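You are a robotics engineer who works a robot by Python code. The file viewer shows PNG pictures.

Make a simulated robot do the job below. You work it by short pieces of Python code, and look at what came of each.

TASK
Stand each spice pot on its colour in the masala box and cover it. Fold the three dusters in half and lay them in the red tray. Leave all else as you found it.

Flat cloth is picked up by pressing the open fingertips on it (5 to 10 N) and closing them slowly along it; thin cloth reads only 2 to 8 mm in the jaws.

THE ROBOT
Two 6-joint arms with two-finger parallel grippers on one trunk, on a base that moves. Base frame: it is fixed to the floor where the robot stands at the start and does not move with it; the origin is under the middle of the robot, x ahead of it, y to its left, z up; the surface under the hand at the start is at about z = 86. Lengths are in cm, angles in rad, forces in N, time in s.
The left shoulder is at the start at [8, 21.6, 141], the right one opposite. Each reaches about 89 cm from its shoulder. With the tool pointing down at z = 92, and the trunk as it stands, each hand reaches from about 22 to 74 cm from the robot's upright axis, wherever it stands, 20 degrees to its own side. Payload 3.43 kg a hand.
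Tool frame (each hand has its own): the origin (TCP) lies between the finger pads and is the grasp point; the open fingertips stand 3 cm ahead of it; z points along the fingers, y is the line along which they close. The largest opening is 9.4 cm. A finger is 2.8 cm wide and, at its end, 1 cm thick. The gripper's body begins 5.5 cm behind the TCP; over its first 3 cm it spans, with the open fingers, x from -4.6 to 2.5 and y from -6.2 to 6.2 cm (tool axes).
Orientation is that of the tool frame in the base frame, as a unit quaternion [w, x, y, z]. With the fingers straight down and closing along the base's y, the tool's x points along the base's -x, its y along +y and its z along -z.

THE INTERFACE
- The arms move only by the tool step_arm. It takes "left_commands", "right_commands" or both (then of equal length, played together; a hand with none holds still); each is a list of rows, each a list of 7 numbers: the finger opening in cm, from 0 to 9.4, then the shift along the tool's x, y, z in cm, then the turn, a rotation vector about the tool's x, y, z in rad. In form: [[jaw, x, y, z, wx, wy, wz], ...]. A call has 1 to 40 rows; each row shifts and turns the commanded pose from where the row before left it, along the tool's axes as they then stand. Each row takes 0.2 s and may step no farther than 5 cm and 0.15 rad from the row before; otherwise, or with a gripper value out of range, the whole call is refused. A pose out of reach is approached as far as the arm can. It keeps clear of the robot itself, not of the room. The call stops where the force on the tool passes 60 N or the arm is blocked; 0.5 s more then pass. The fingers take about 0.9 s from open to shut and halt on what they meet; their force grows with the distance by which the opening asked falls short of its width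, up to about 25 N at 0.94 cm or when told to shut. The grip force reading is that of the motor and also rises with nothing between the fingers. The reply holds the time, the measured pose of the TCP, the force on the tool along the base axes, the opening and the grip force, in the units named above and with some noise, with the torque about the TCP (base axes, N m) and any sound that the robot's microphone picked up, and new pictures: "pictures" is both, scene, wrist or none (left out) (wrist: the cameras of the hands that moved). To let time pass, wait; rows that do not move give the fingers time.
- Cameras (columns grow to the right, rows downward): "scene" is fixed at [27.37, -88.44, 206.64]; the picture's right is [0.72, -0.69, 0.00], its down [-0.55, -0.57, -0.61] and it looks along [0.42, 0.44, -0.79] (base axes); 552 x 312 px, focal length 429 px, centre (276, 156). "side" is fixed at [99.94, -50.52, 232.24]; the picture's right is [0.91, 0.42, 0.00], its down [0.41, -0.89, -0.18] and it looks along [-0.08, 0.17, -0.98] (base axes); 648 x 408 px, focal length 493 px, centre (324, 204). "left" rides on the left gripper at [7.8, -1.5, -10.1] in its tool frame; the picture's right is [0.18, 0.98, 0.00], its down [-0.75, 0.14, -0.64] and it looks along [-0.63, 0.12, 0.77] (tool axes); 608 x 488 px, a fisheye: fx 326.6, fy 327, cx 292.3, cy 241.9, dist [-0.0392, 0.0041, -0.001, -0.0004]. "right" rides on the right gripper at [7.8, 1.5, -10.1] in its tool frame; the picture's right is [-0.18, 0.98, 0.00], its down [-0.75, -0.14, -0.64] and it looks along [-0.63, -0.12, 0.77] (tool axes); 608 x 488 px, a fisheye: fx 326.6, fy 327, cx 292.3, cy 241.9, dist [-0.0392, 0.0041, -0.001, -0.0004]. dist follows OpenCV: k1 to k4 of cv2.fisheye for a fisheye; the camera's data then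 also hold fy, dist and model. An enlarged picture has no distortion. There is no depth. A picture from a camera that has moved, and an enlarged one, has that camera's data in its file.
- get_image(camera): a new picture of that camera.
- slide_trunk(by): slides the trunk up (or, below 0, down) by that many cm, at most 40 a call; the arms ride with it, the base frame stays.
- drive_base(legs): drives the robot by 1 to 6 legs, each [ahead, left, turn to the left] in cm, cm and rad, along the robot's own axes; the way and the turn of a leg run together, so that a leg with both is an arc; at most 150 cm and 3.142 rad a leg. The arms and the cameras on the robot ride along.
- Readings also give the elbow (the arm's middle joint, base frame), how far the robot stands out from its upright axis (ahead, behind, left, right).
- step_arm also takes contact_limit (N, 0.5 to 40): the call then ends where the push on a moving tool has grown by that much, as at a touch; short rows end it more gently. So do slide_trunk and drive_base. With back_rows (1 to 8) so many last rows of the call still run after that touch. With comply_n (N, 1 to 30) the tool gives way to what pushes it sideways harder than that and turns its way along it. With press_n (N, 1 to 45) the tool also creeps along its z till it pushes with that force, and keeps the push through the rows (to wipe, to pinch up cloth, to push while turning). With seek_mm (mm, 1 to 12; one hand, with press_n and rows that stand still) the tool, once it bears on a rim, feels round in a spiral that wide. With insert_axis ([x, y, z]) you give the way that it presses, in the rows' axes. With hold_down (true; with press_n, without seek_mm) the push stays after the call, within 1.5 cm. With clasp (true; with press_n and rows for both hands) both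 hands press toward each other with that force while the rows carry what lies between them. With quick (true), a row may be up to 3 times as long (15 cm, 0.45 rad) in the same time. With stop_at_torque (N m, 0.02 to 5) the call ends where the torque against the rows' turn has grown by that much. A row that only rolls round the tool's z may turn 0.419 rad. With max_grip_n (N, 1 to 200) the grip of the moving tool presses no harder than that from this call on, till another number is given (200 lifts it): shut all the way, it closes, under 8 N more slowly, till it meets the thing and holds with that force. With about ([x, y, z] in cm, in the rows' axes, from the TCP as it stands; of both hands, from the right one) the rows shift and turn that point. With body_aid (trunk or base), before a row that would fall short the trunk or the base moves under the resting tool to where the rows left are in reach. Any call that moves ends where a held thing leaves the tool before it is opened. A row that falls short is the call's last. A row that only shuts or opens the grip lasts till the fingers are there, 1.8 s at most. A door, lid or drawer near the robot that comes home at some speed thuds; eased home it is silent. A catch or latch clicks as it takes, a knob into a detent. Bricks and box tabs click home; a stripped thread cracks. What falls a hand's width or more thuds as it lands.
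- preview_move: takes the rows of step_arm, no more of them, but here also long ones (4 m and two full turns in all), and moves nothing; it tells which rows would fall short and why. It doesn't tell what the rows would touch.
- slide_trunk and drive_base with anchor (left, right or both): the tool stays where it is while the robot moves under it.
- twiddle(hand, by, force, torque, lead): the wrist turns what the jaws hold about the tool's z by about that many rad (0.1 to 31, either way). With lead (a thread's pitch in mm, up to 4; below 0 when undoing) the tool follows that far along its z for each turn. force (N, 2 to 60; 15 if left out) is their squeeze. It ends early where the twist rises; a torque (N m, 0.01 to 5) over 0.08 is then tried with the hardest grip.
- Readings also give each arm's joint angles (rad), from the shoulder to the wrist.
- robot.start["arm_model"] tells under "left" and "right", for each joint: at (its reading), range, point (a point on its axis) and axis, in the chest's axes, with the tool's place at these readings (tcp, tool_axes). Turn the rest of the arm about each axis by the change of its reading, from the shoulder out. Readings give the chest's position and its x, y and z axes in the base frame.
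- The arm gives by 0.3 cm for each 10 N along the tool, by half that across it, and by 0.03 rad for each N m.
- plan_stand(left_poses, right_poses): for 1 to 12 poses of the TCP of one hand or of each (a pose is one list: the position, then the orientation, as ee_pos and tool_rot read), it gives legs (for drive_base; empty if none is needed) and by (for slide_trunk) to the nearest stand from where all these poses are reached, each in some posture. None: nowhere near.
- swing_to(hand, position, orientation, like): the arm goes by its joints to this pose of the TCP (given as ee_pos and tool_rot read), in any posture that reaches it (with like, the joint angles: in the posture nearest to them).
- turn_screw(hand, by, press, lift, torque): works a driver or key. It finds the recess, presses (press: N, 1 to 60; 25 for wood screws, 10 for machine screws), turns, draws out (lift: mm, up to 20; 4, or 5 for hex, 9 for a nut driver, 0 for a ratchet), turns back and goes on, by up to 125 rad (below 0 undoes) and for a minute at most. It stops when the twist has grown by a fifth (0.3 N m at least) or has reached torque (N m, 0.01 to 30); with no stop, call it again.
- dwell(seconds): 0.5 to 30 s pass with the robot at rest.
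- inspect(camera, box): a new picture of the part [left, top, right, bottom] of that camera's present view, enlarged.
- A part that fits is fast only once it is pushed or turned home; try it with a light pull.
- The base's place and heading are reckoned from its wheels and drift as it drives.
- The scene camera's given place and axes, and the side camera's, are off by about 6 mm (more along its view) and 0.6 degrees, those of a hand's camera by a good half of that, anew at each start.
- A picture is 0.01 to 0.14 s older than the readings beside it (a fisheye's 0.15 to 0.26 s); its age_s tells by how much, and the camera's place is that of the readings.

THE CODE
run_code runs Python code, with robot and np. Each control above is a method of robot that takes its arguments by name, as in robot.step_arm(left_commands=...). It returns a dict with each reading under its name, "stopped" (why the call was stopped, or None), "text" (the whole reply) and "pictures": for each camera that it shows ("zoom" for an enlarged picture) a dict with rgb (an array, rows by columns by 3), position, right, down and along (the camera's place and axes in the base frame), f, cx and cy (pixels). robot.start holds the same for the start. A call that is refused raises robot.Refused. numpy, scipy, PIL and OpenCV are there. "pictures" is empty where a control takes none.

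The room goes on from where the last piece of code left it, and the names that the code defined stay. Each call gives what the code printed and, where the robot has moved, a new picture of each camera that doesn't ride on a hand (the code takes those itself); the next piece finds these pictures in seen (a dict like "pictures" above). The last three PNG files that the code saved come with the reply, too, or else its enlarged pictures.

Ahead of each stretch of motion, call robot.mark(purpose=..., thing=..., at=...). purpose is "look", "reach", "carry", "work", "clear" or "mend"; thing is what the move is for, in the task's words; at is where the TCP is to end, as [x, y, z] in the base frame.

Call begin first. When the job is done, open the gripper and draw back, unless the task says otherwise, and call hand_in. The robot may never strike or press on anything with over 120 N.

Request:
begin()

```text
The code runs in /workdir/runs/start0.
time_s: 0.0
left_ee_pos: [51.88, 37.3, 98.06]
left_tool_rot: [0.002, 0.0, 1.0, 0.001]
left_wrist_force: [0.0, 0.0, 0.0]
left_torque: [0.0, 0.0, 0.0]
left_grip_width: 9.4
left_gripper_force: 0.0
left_joint angles: [0.344, 0.36, 0.0, 1.653, 0.0, -2.009, -0.344]
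left_elbow: [23.3, 27.0, 108.4]
right_ee_pos: [54.43, -12.28, 98.13]
right_tool_rot: [0.001, 0.0, 1.0, 0.0]
right_wrist_force: [0.0, 0.0, 0.0]
right_torque: [0.0, 0.0, 0.0]
right_grip_width: 9.4
right_gripper_force: 0.1
right_joint angles: [-0.197, 0.38, 0.0, 1.621, -0.002, -2.002, 0.197]
right_elbow: [24.6, -18.2, 108.7]
trunk travel left (down, up): [-74.1, 9.9]
robot x, y, heading: [0.1, 0.02, -0.005]
stands out: [59.0, 33.0, 44.0, 30.0]
chest position: [0.04, 0.01, 140.99]
chest axes: [[1.0, 0.0, -0.0002], [0.0, 1.0, -0.0001], [0.0002, 0.0001, 1.0]]
at 0 s; pictures: scene, side
```

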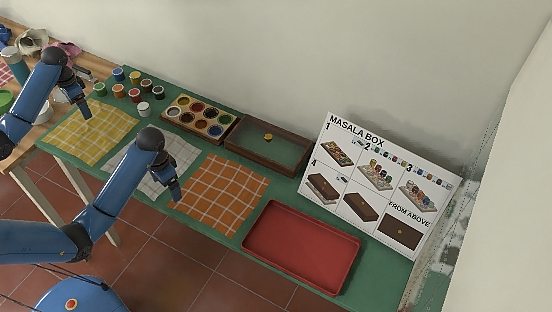

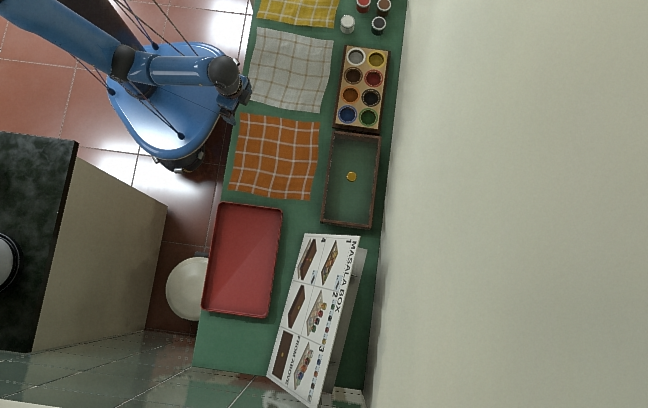

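```python
from PIL import Image
import json
print(robot.start.keys())
def save(p,name):
    Image.fromarray(p['rgb'].astype(np.uint8)).save(name)
r=robot.inspect(camera="scene",box=[295,105,470,265]); print(r['text']); z=r['pictures']['zoom']; print({k:v for k,v in z.items() if k!='rgb'}, z['rgb'].shape)
save(z,'a.png')
r=robot.inspect(camera="scene",box=[80,50,250,150]); z2=r['pictures']['zoom'];save(z2,'b.png')
r=robot.inspect(camera="side",box=[300,0,420,140]); z3=r['pictures']['zoom'];save(z3,'c.png')
print(robot.start['arm_model'])
for c in ['scene','side']:
    print({k:v for k,v in robot.start['pictures'][c].items() if k!='rgb'})
```

```text
dict_keys(['stopped', 'text', 'time_s', 'left_ee_pos', 'left_tool_rot', 'left_wrist_force', 'left_torque', 'left_grip_width', 'left_gripper_force', 'left_joint angles', 'left_elbow', 'right_ee_pos', 'right_tool_rot', 'right_wrist_force', 'right_torque', 'right_grip_width', 'right_gripper_force', 'right_joint angles', 'right_elbow', 'trunk travel left (down, up)', 'robot x, y, heading', 'stands out', 'chest position', 'chest axes', 'pictures', 'arm_model'])
1.95 times; it has an f, cx and cy of its own
{'position': array([ 27.37, -88.44, 206.64]), 'right': array([ 0.7217, -0.6922,  0.    ]), 'down': array([-0.5472, -0.5704, -0.6126]), 'along': array([ 0.424 ,  0.4421, -0.7904]), 'f': 835.8, 'cx': 68.3, 'cy': 99.5, 'age_s': 0.109} (312, 552, 3)
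{'left': {'at': [0.34453, 0.35954, 0.0, 1.65248, 0.00017, -2.00818, -0.34435], 'range': [[-1.8675, 1.8675], [-1.15192, 2.16421], [0.0, 0.0], [0.03491, 2.56563], [-2.86234, 2.86234], [-2.00713, 2.00713], [-3.00197, 3.00197]], 'point': [[7.96, 21.55, 10.21], [7.96, 21.56, 0.02], [11.57, 22.85, -10.15], [23.23, 27.03, -32.6], [33.37, 30.67, -31.6], [51.75, 37.26, -22.38], [51.78, 37.27, -29.38]], 'axis': [[-0.0002, -0.0001, 1.0], [0.3377, -0.9413, 0.0], [0.0, 0.0, 0.0], [0.3377, -0.9413, 0.0], [-0.851, -0.3053, -0.4272], [0.3376, -0.9413, 0.0002], [-0.0039, -0.0011, 1.0]], 'slides': [False, False, False, False, False, False, False], 'tcp': [51.83, 37.29, -42.88], 'tool_axes': [[-1.0, 0.0, -0.0039], [0.0, 1.0, 0.0011], [0.0039, 0.0011, -1.0]]}, 'right': {'at': [-0.19775, 0.38066, 0.0, 1.62193, -0.00122, -2.00102, 0.19775], 'range': [[-1.8675, 1.8675], [-1.15192, 2.16421], [0.0, 0.0], [0.03491, 2.56563], [-2.86234, 2.86234], [-2.00713, 2.00713], [-3.00197, 3.00197]], 'point': [[7.96, -21.57, 10.21], [7.96, -21.57, 0.02], [11.93, -20.78, -10.07], [24.54, -18.25, -32.25], [35.11, -16.13, -31.35], [54.34, -12.28, -22.31], [54.35, -12.28, -29.31]], 'axis': [[0.0002, 0.0001, -1.0], [0.1965, -0.9805, 0.0], [0.0, 0.0, 0.0], [0.1965, -0.9805, 0.0], [0.8904, 0.1784, 0.4187], [0.196, -0.9806, 0.0011], [0.0019, -0.0007, -1.0]], 'slides': [False, False, False, False, False, False, False], 'tcp': [54.38, -12.29, -42.81], 'tool_axes': [[-1.0, 0.0005, -0.0019], [0.0005, 1.0, -0.0007], [0.0019, -0.0007, -1.0]]}}
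{'position': array([ 27.37, -88.44, 206.64]), 'right': array([ 0.7217, -0.6922,  0.    ]), 'down': array([-0.5472, -0.5704, -0.6126]), 'along': array([ 0.424 ,  0.4421, -0.7904]), 'f': 428.6, 'cx': 276.0, 'cy': 156.0, 'age_s': 0.109}
{'position': array([ 99.94, -50.52, 232.24]), 'right': array([0.9085, 0.4179, 0.    ]), 'down': array([ 0.4108, -0.893 , -0.1838]), 'along': array([-0.0768,  0.167 , -0.983 ]), 'f': 493.3, 'cx': 324.0, 'cy': 204.0, 'age_s': 0.083}
at 0 s; pictures: a.png, b.png, c.png
```

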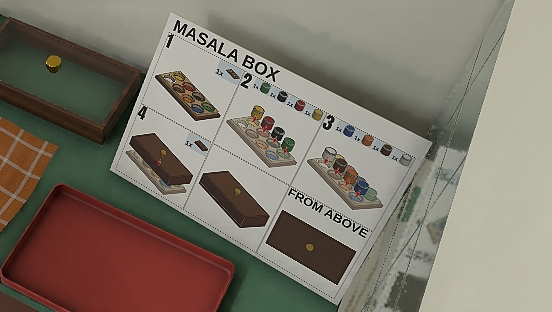

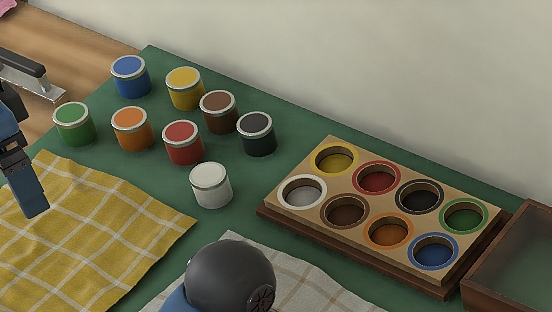

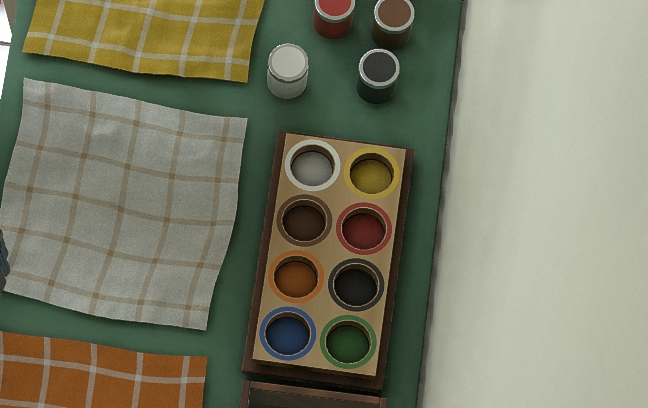

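```python
def zoom(cam,box,name=None,scale=1):
    r=robot.inspect(camera=cam,box=box); z=r['pictures']['zoom']
    if name:
        im=Image.fromarray(z['rgb'].astype(np.uint8))
        if scale!=1: im=im.resize((im.width*scale,im.height*scale),Image.LANCZOS)
        im.save(name)
    return z
za=zoom('scene',[315,110,410,185],'a.png',2)
zb=zoom('scene',[370,145,460,215],'b.png',2)
zc=zoom('scene',[300,155,400,230],'c.png',2)
```

```text
at 0 s; pictures: a.png, b.png, c.png
```

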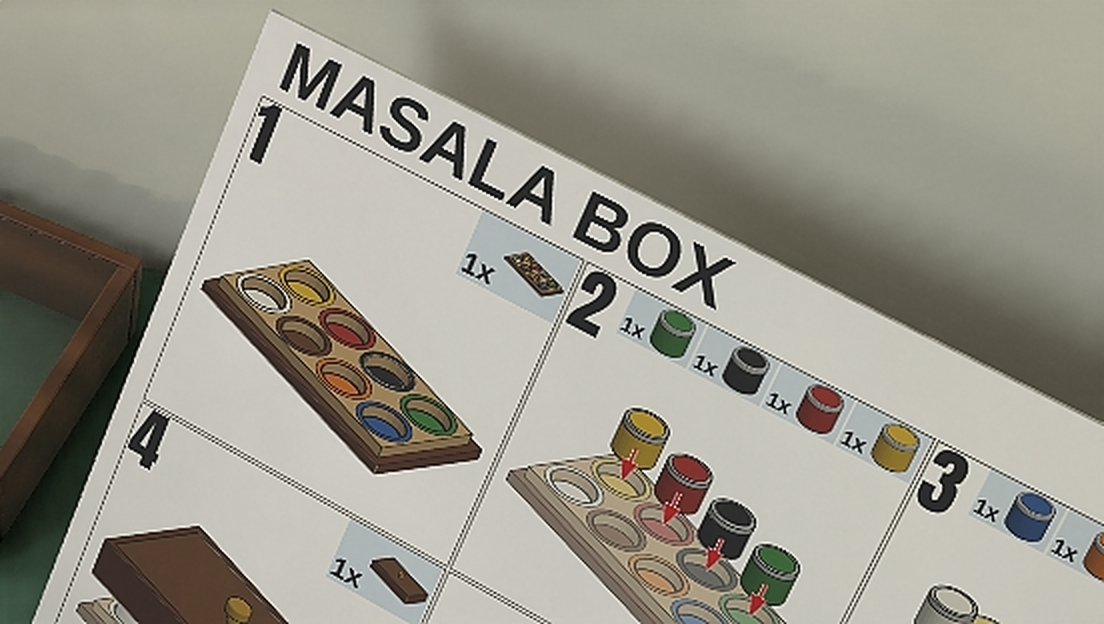

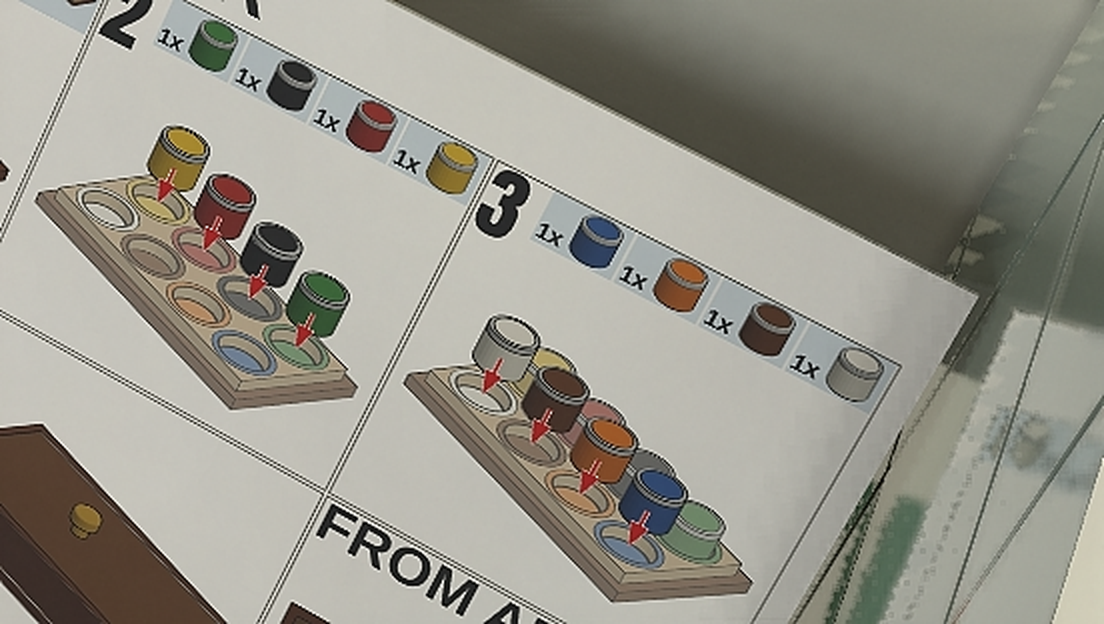

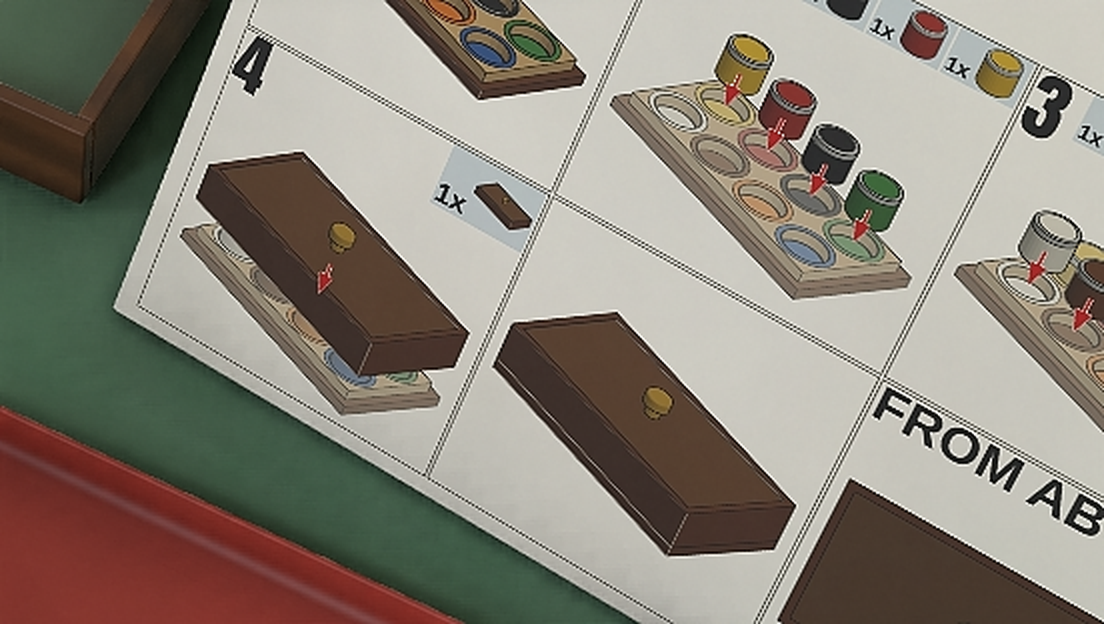

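```python
def getimg(cam,name=None,scale=1):
    r=robot.get_image(camera=cam); z=r['pictures'][cam]
    if name:
        im=Image.fromarray(z['rgb'].astype(np.uint8))
        if scale!=1: im=im.resize((im.width*scale,im.height*scale),Image.LANCZOS)
        im.save(name)
    return z
L0=getimg('left','a.png',2); R0=getimg('right','b.png',2)
print({k:v for k,v in L0.items() if k!='rgb'})
S0=getimg('scene','c.png',3)
D0=getimg('side')
```

```text
{'position': array([ 44.13,  35.76, 108.1 ]), 'right': array([-1.855e-01,  9.826e-01,  9.000e-04]), 'down': array([0.7518, 0.1414, 0.644 ]), 'along': array([ 0.6327,  0.1201, -0.7651]), 'f': 326.6, 'cx': 292.3, 'cy': 241.9, 'fy': 327.0, 'dist': array([-0.0392,  0.0041, -0.001 , -0.0004]), 'model': 'fisheye', 'age_s': 0.219}
at 0 s; pictures: a.png, b.png, c.png
```

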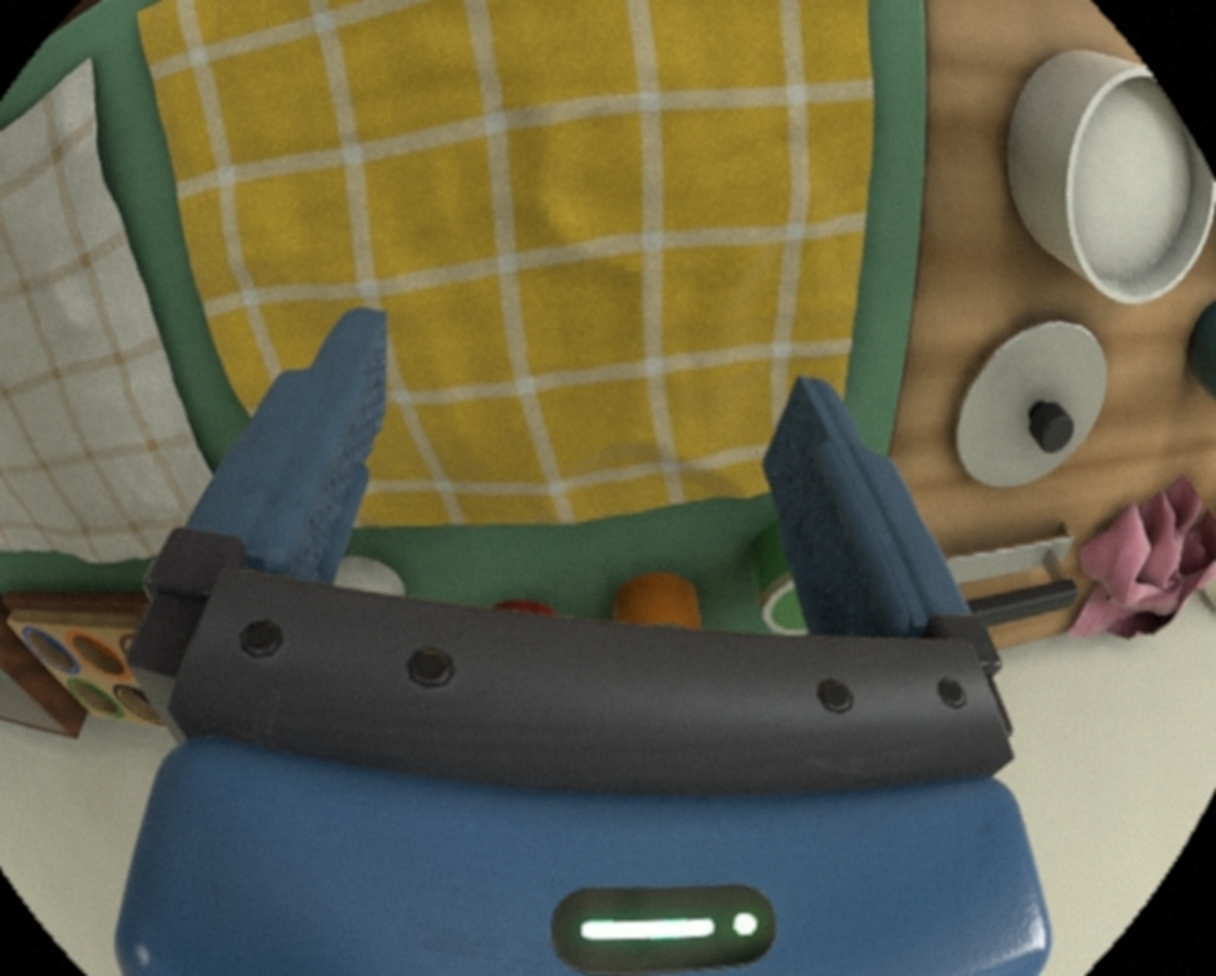

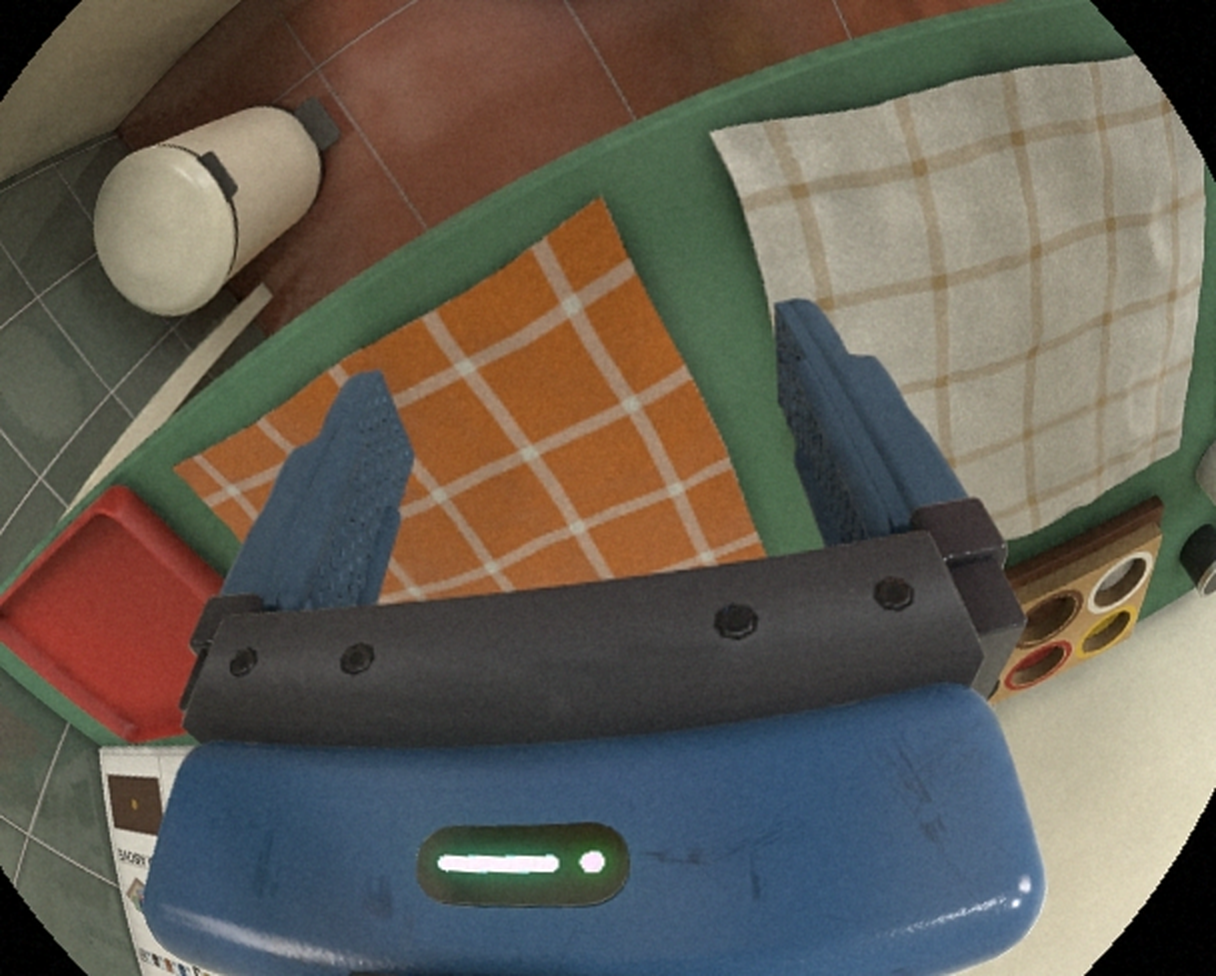

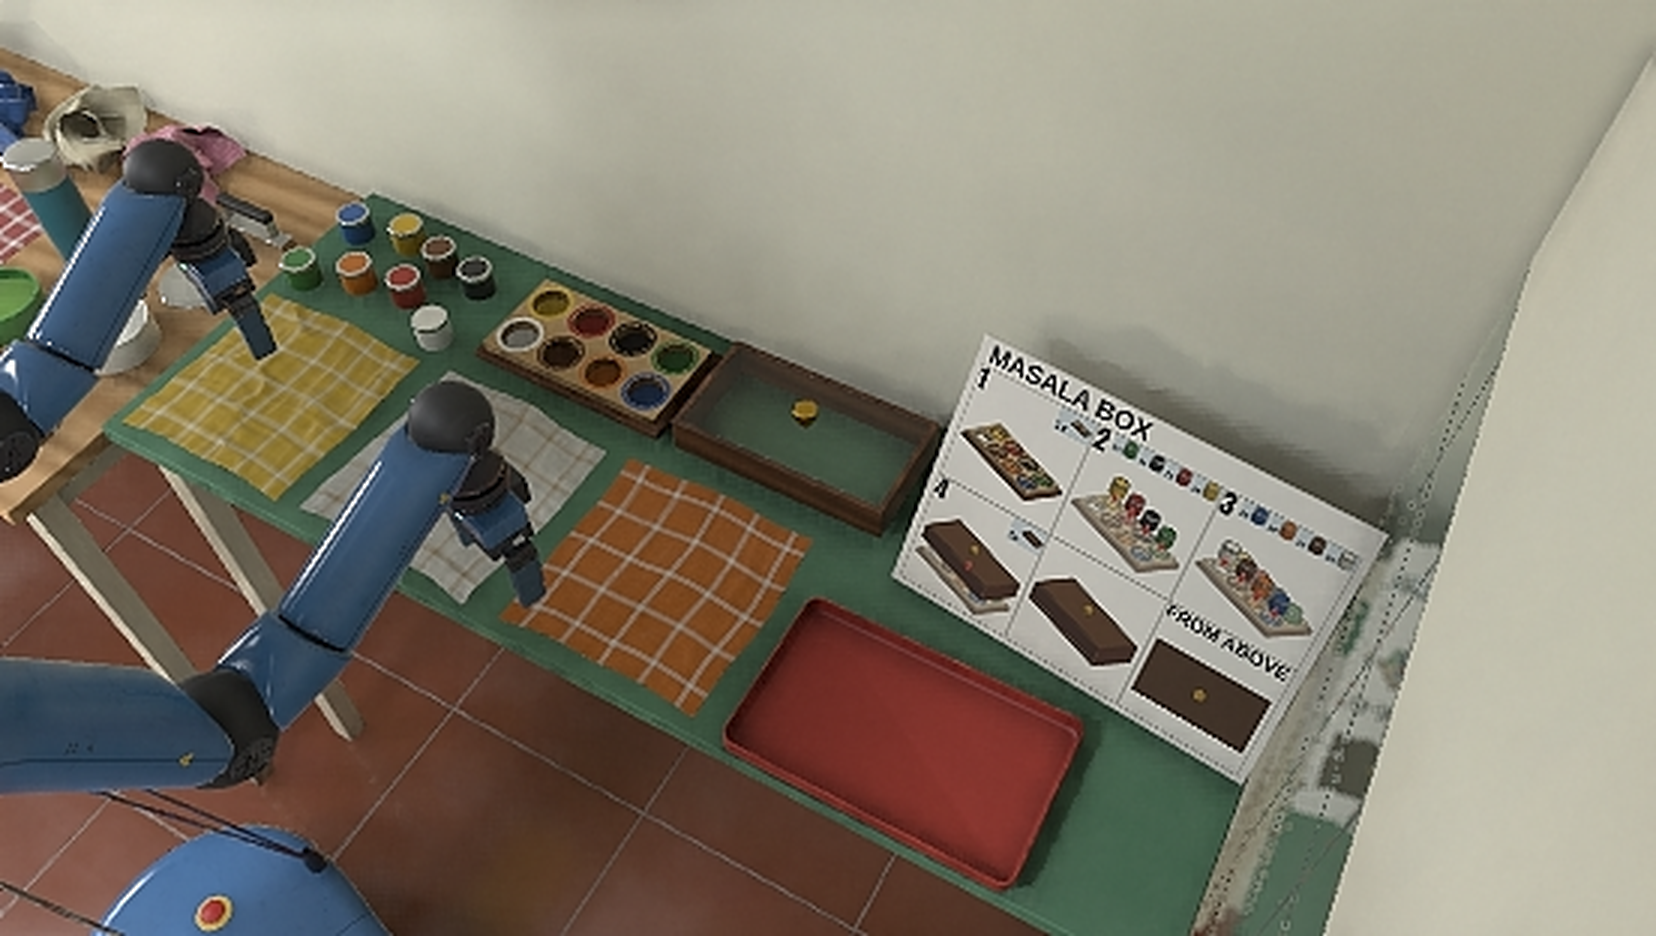

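```python
import cv2
from PIL import ImageDraw
from scipy.spatial.transform import Rotation as Rot
def ray(p,u,v):
    x=(u-p['cx'])/p['f']; y=(v-p['cy'])/p.get('fy',p['f'])
    if p.get('model')=='fisheye':
        td=np.hypot(x,y); k=p['dist']; t=td
        for _ in range(20):
            t=td/(1+k[0]*t**2+k[1]*t**4+k[2]*t**6+k[3]*t**8)
        s=np.sin(t)/max(td,1e-9)
        d=x*s*p['right']+y*s*p['down']+np.cos(t)*p['along']
    else:
        d=x*p['right']+y*p['down']+p['along']
    return d/np.linalg.norm(d)
def onz(p,u,v,z):
    d=ray(p,u,v); o=p['position']; return o+d*(z-o[2])/d[2]
def proj(p,P):
    P=np.asarray(P,float); q=P-p['position']
    x=q@p['right']; y=q@p['down']; z=q@p['along']
    if p.get('model')=='fisheye':
        r=np.hypot(x,y); t=np.arctan2(r,z); k=p['dist']
        td=t*(1+k[0]*t**2+k[1]*t**4+k[2]*t**6+k[3]*t**8); s=td/np.maximum(r,1e-9)
        return np.stack([p['cx']+p['f']*x*s,p['cy']+p['fy']*y*s],-1)
    return np.stack([p['cx']+p['f']*x/z,p['cy']+p.get('fy',p['f'])*y/z],-1)
def tri(obs):
    A=np.zeros((3,3));b=np.zeros(3)
    for p,u,v in obs:
        d=ray(p,u,v);M=np.eye(3)-np.outer(d,d);A+=M;b+=M@p['position']
    X=np.linalg.solve(A,b)
    res=[np.linalg.norm((np.eye(3)-np.outer(ray(p,u,v),ray(p,u,v)))@(X-p['position'])) for p,u,v in obs]
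    return X,res
def ortho(p,z,x0,x1,y0,y1,s,grid=10,name=None):
    # picture: up = +x, left = +y
    xs=x1-(np.arange(int((x1-x0)*s))+.5)/s; ys=y1-(np.arange(int((y1-y0)*s))+.5)/s
    X,Y=np.meshgrid(xs,ys,indexing='ij'); uv=proj(p,np.stack([X,Y,np.full_like(X,z)],-1)).astype(np.float32)
    im=cv2.remap(p['rgb'].astype(np.uint8),uv[...,0]-.5,uv[...,1]-.5,cv2.INTER_CUBIC)
    im=Image.fromarray(im)
    if grid:
        d=ImageDraw.Draw(im,'RGBA')
        for x in np.arange(np.ceil(x0/grid)*grid,x1,grid):
            d.line([(0,(x1-x)*s),(im.width,(x1-x)*s)],fill=(0,255,255,70)); d.text((2,(x1-x)*s),f'{x:g}',fill=(255,255,0))
        for y in np.arange(np.ceil(y0/grid)*grid,y1,grid):
            d.line([((y1-y)*s,0),((y1-y)*s,im.height)],fill=(0,255,255,70)); d.text(((y1-y)*s+2,2),f'{y:g}',fill=(255,255,0))
    if name: im.save(name)
    return im
ortho(S0,86,20,130,-110,80,7,name='a.png'); ortho(D0,86,20,130,-110,80,7,name='b.png')
ortho(D0,0,-70,130,-130,80,5,name='c.png')
```

```text
at 0 s; pictures: a.png, b.png, c.png
```

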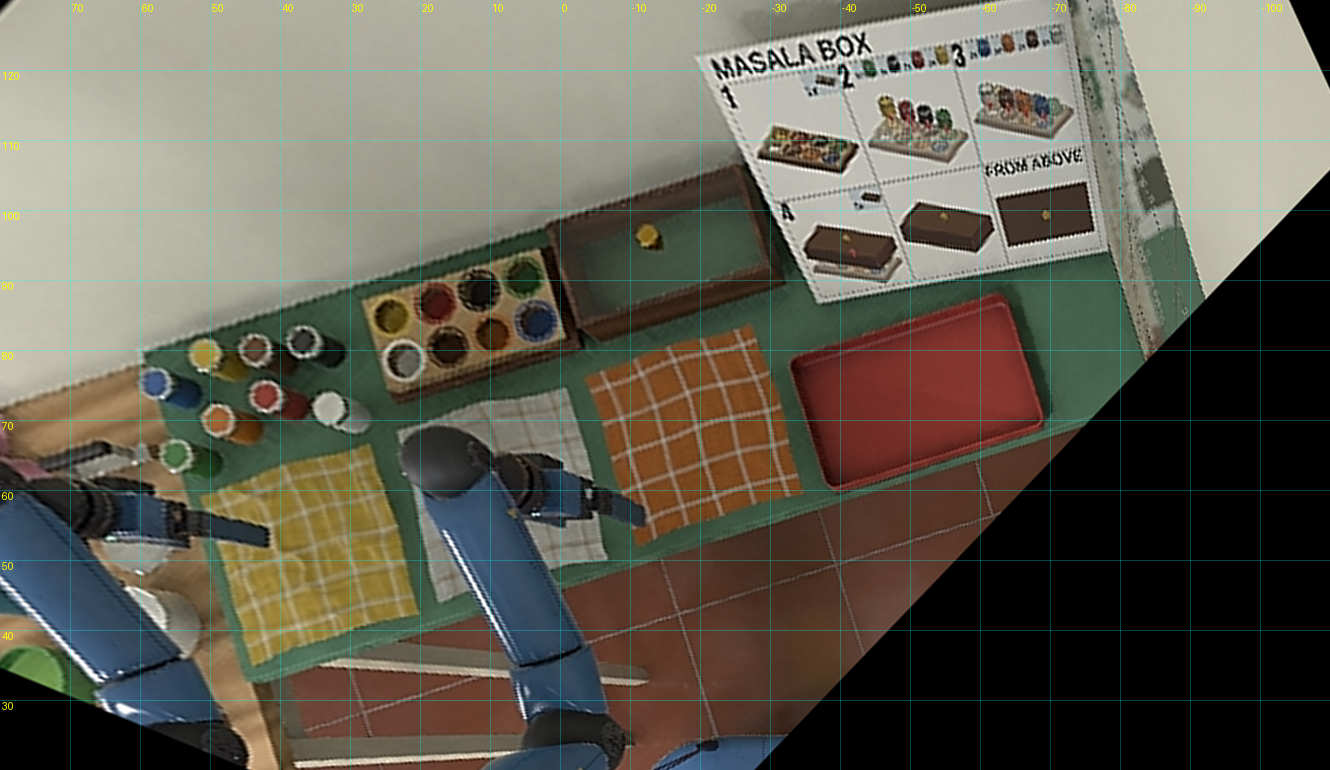

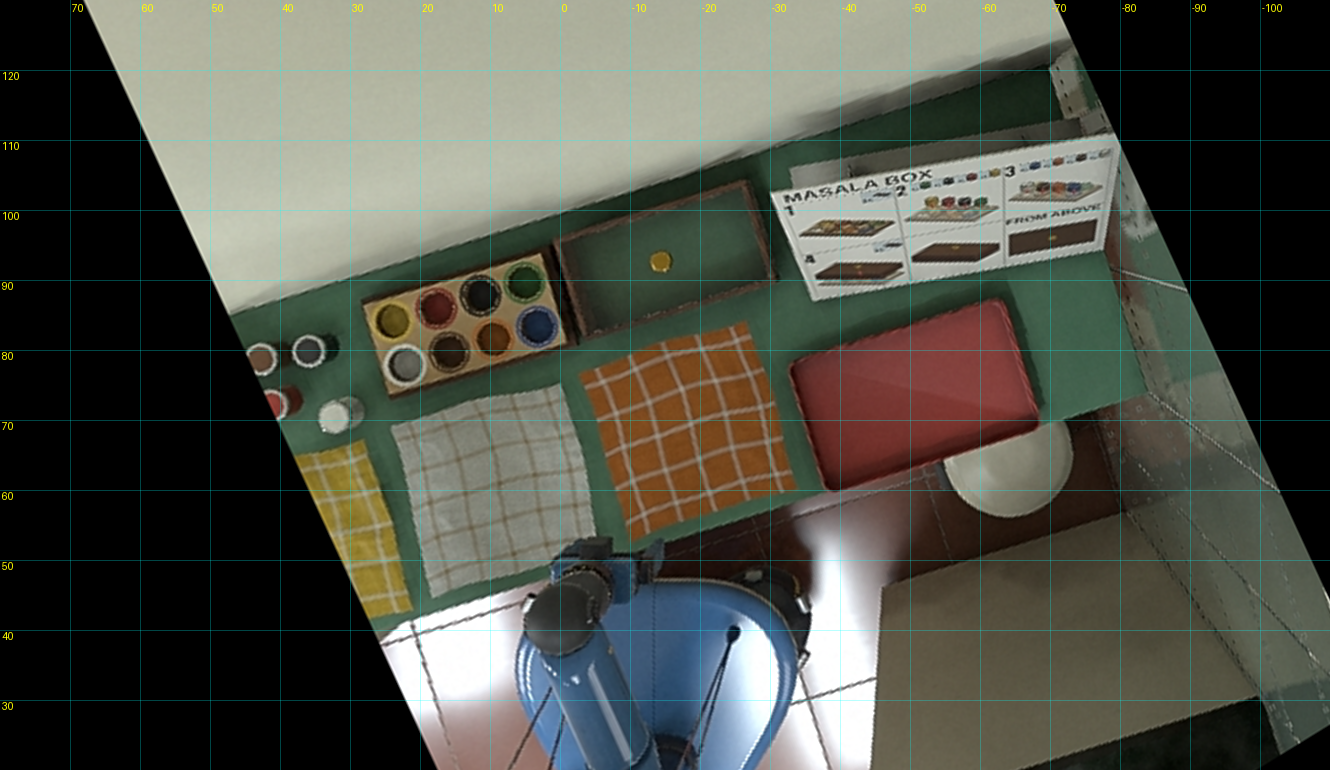

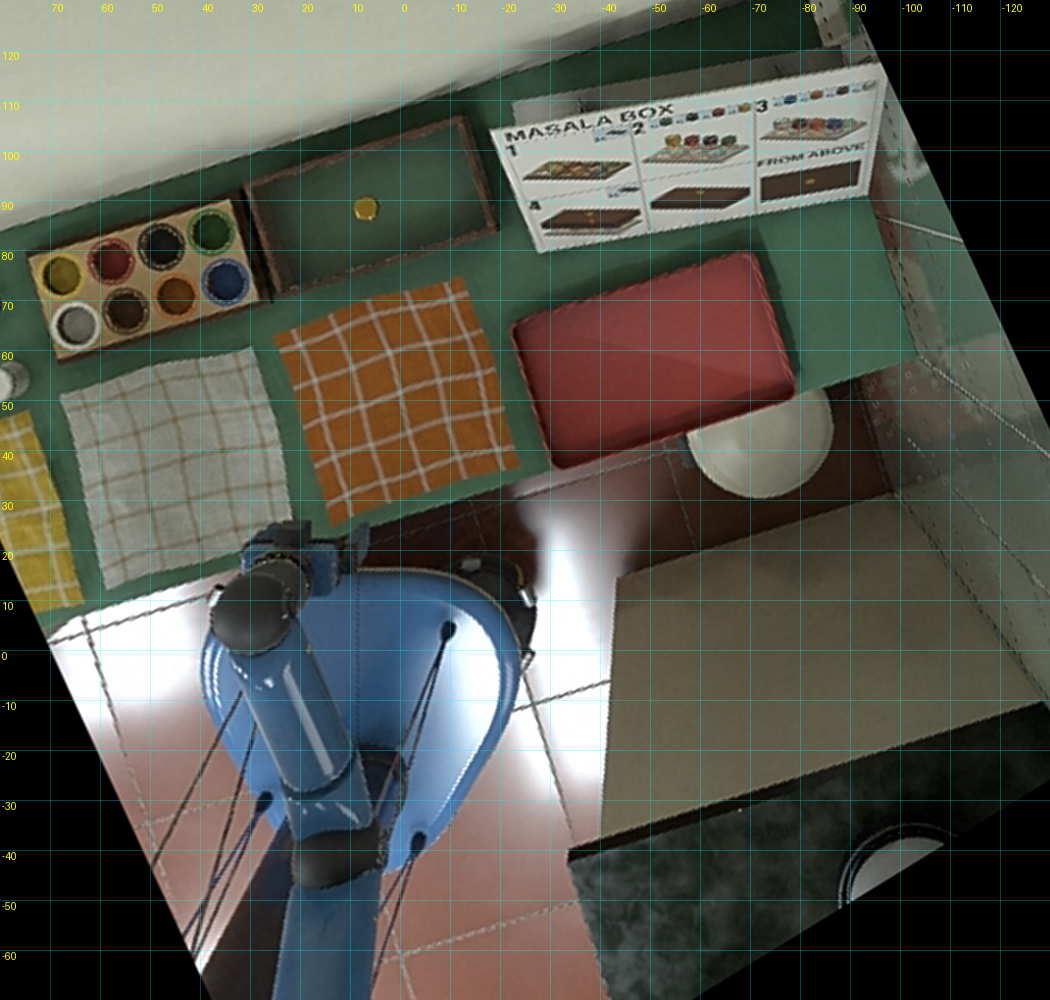

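```python
zb1=zoom('side',[0,0,280,230],'a.png',2)
zb2=zoom('scene',[0,140,300,312],'b.png',2)
zb3=zoom('side',[0,100,330,408],'c.png',2)
```

```text
at 0 s; pictures: a.png, b.png, c.png
```

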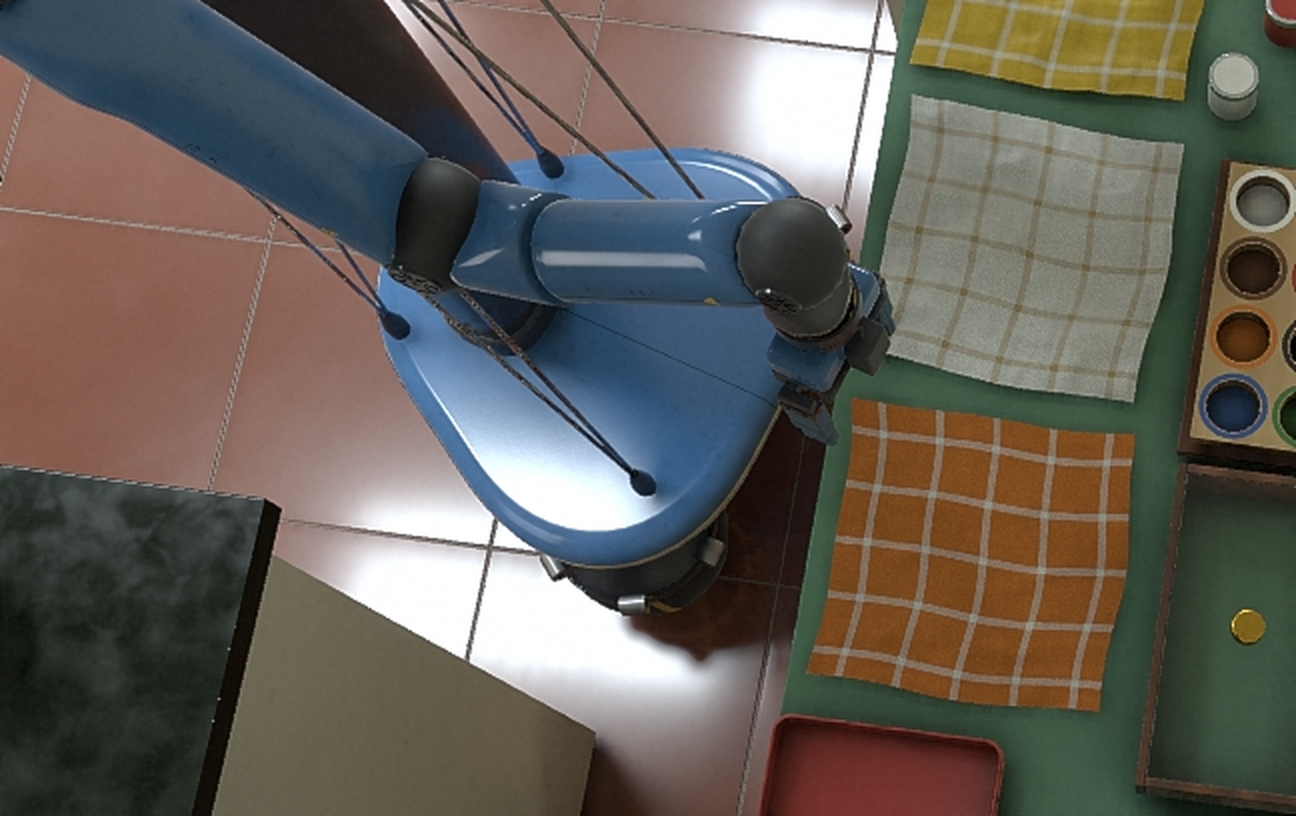

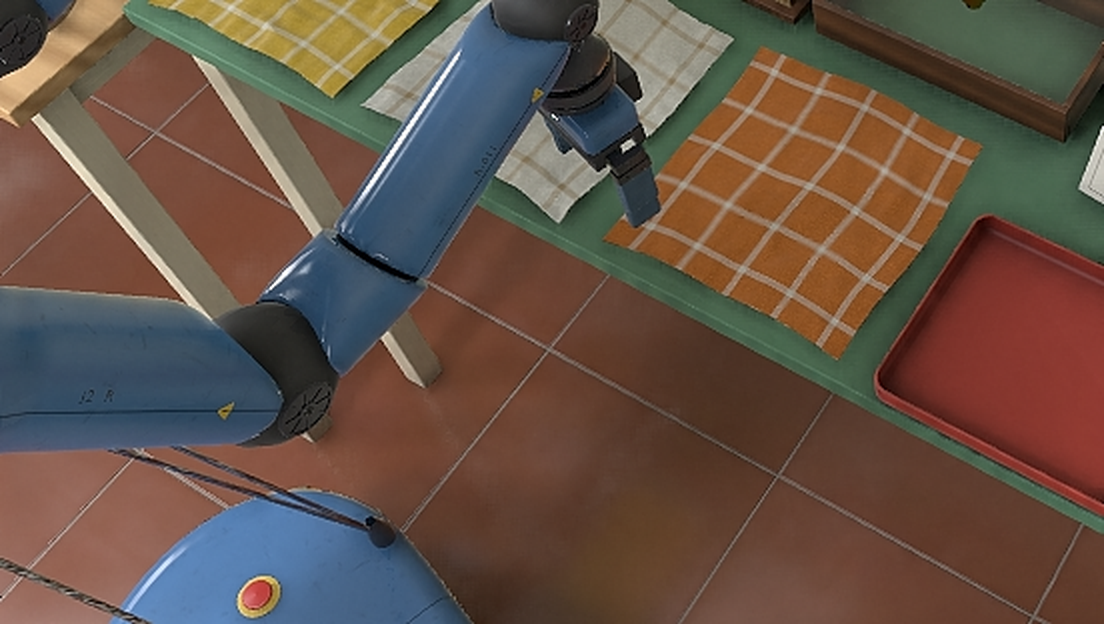

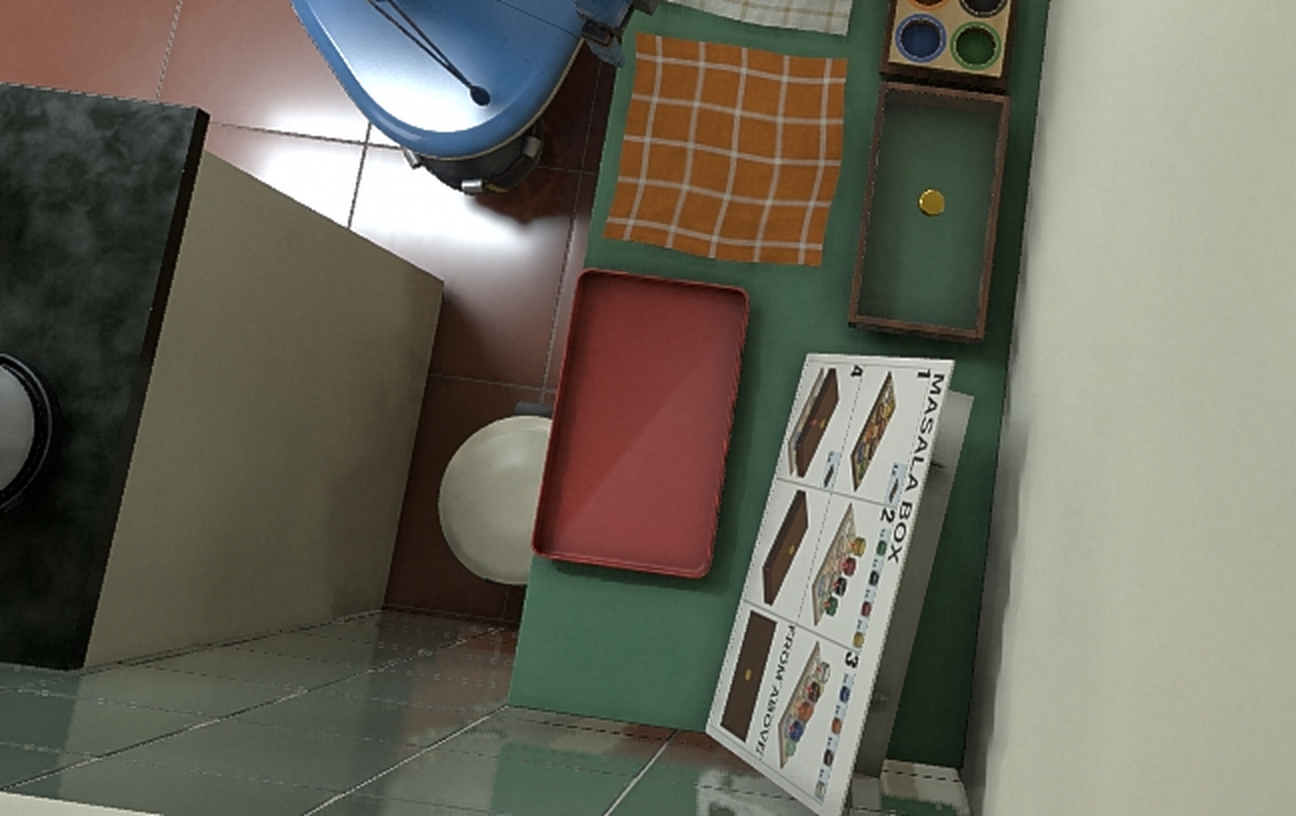

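```python
np.set_printoptions(precision=2,suppress=True)
print('legs',onz(zb2,428/2,388/2,0),onz(zb2,442/2,370/2,0),onz(zb2,316/2,443/2,0))
print('cab floor',onz(zb1,595/2,735/2,0),'top',onz(zb1,268/2,498/2,90),onz(zb1,280/2,508/2,86))
for z in (25,30,35):
  print(z,'anchor FR',onz(zb1,643/2,485/2,z),'rearR',onz(zb1,397/2,325/2,z),'rearL',onz(zb1,551/2,165/2,z),'FL',onz(zb2,381/2,533/2,z),'col',onz(zb1,545/2,335/2,z))
print('wheel',onz(zb1,635/2,612/2,10),onz(zb1,722/2,555/2,10))
print('bin',tri([(zb3,520/2,498/2),(R0,165/2,228/2)]))
print('wood table corner',onz(zb2,10/2,108/2,86))
Zs_p=zoom('scene',[85,60,177,122],'a.png',2)
Zs_b=zoom('scene',[152,88,252,148],'b.png',2)
Zd_b=zoom('side',[320,38,400,140],'c.png',2)
```

```text
legs [36.74 40.94 -0.  ] [39.72 42.03  0.  ] [20.88 44.48  0.  ]
cab floor [ 14.52 -43.7    0.  ] top [ 12.85 -39.88  90.  ] [ 11.8  -39.94  86.  ]
25 anchor FR [ 14.32 -14.19  25.  ] rearR [-23.6  -8.5  25. ] rearL [-16.34  18.82  25.  ] FL [21.59 12.65 25.  ] col [-6.05 -1.89 25.  ]
30 anchor FR [ 16.39 -15.07  30.  ] rearR [-20.62  -9.51  30.  ] rearL [-13.54  17.14  30.  ] FL [21.75  9.87 30.  ] col [-3.49 -3.07 30.  ]
35 anchor FR [ 18.45 -15.94  35.  ] rearR [-17.64 -10.53  35.  ] rearL [-10.73  15.47  35.  ] FL [21.91  7.08 35.  ] col [-0.93 -4.24 35.  ]
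wheel [ 15.26 -27.36  10.  ] [ 22.05 -15.74  10.  ]
bin (array([ 53.13, -68.52,  35.24]), [np.float64(0.23472357235179594), np.float64(0.2347235723517475)])
wood table corner [19.37 40.39 86.  ]
at 0 s; pictures: a.png, b.png, c.png
```

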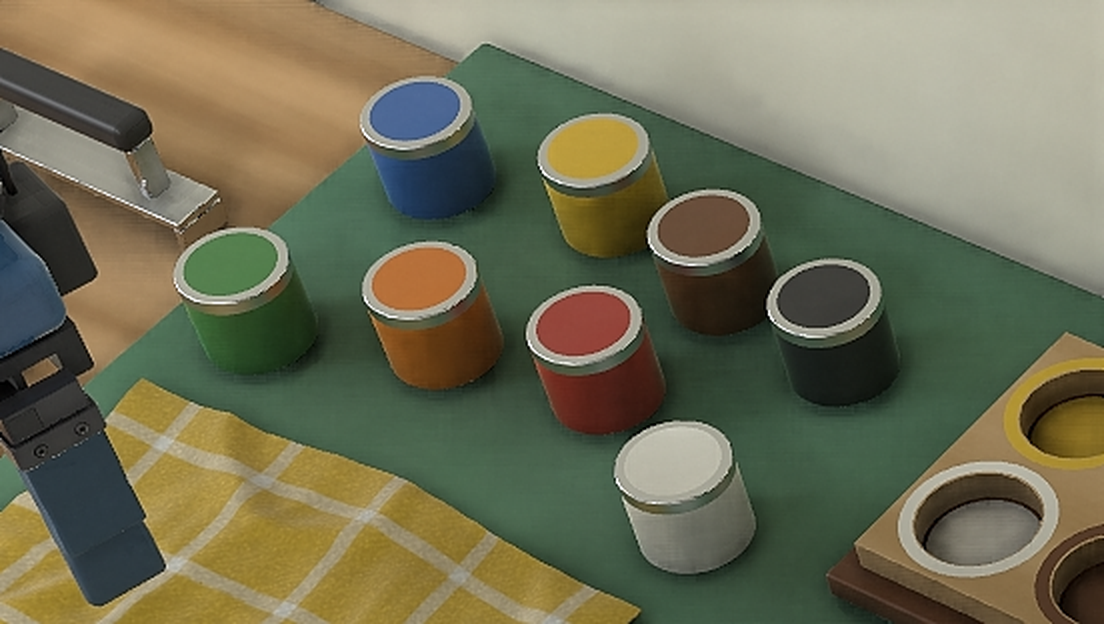

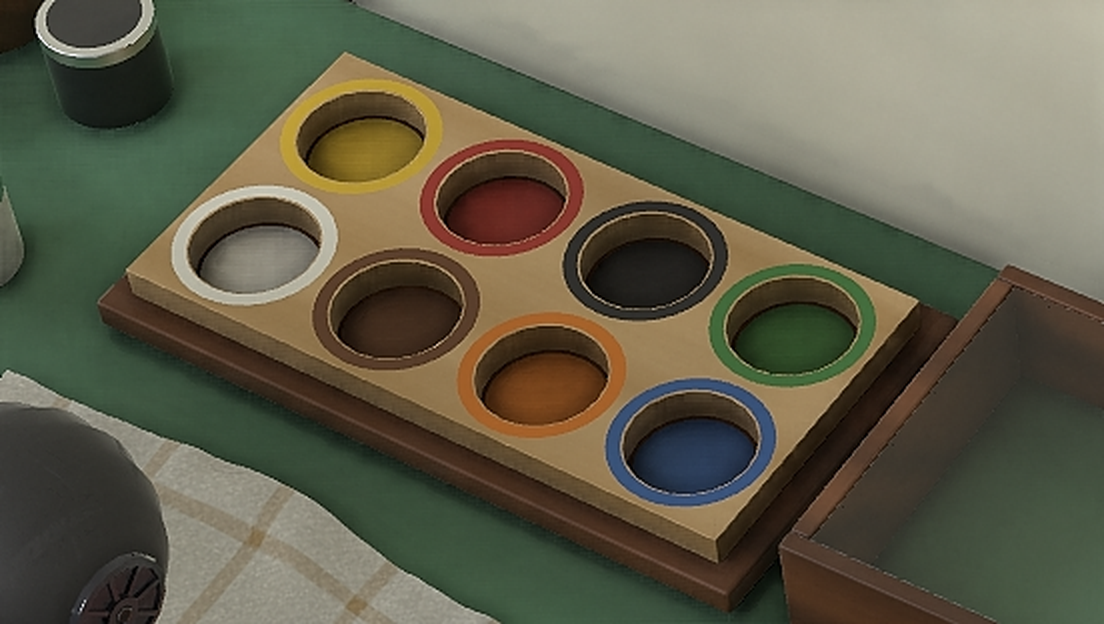

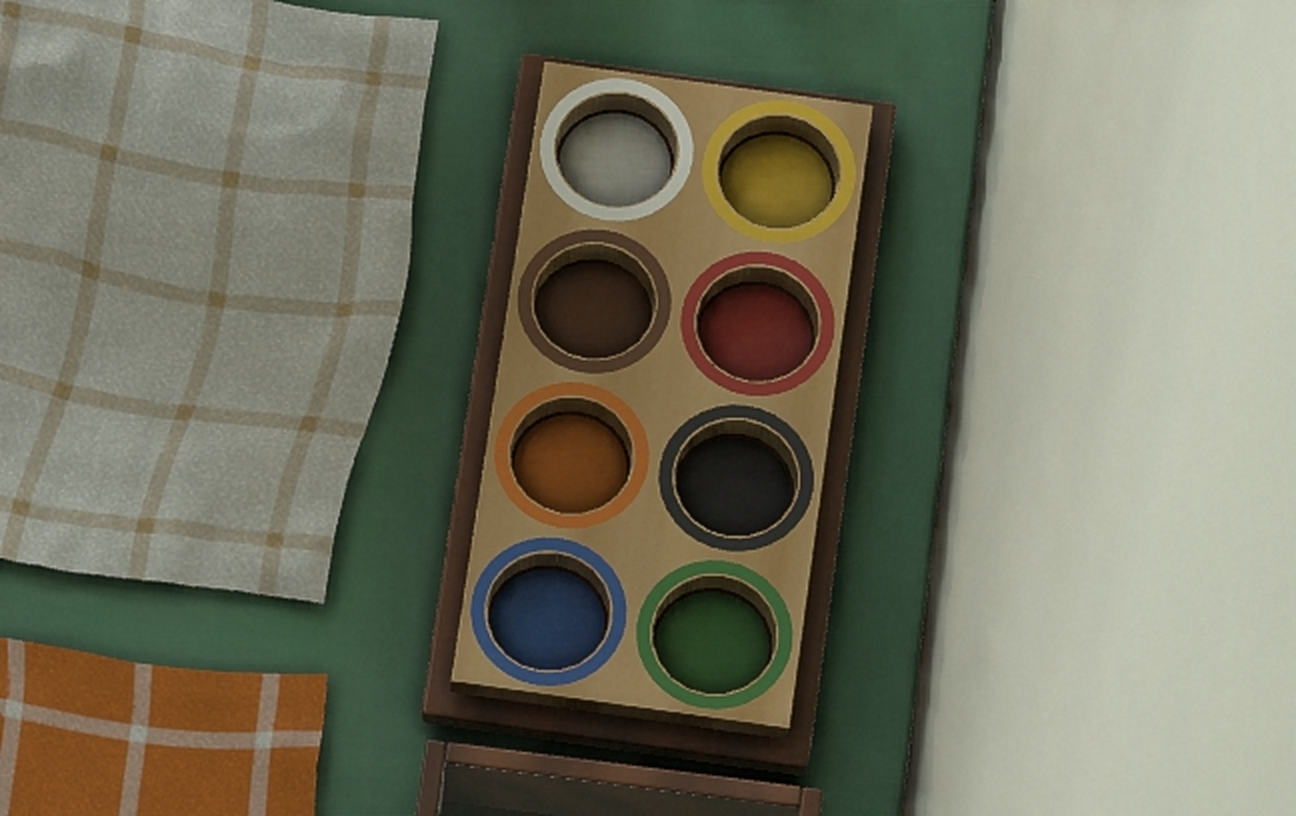

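```python
Zs_l=zoom('scene',[210,108,330,184],'a.png',2)
Zd_l=zoom('side',[310,124,392,238],'b.png',2)
Zd_p=zoom('side',[300,0,408,68],'c.png',2)
```

```text
at 0 s; pictures: a.png, b.png, c.png
```

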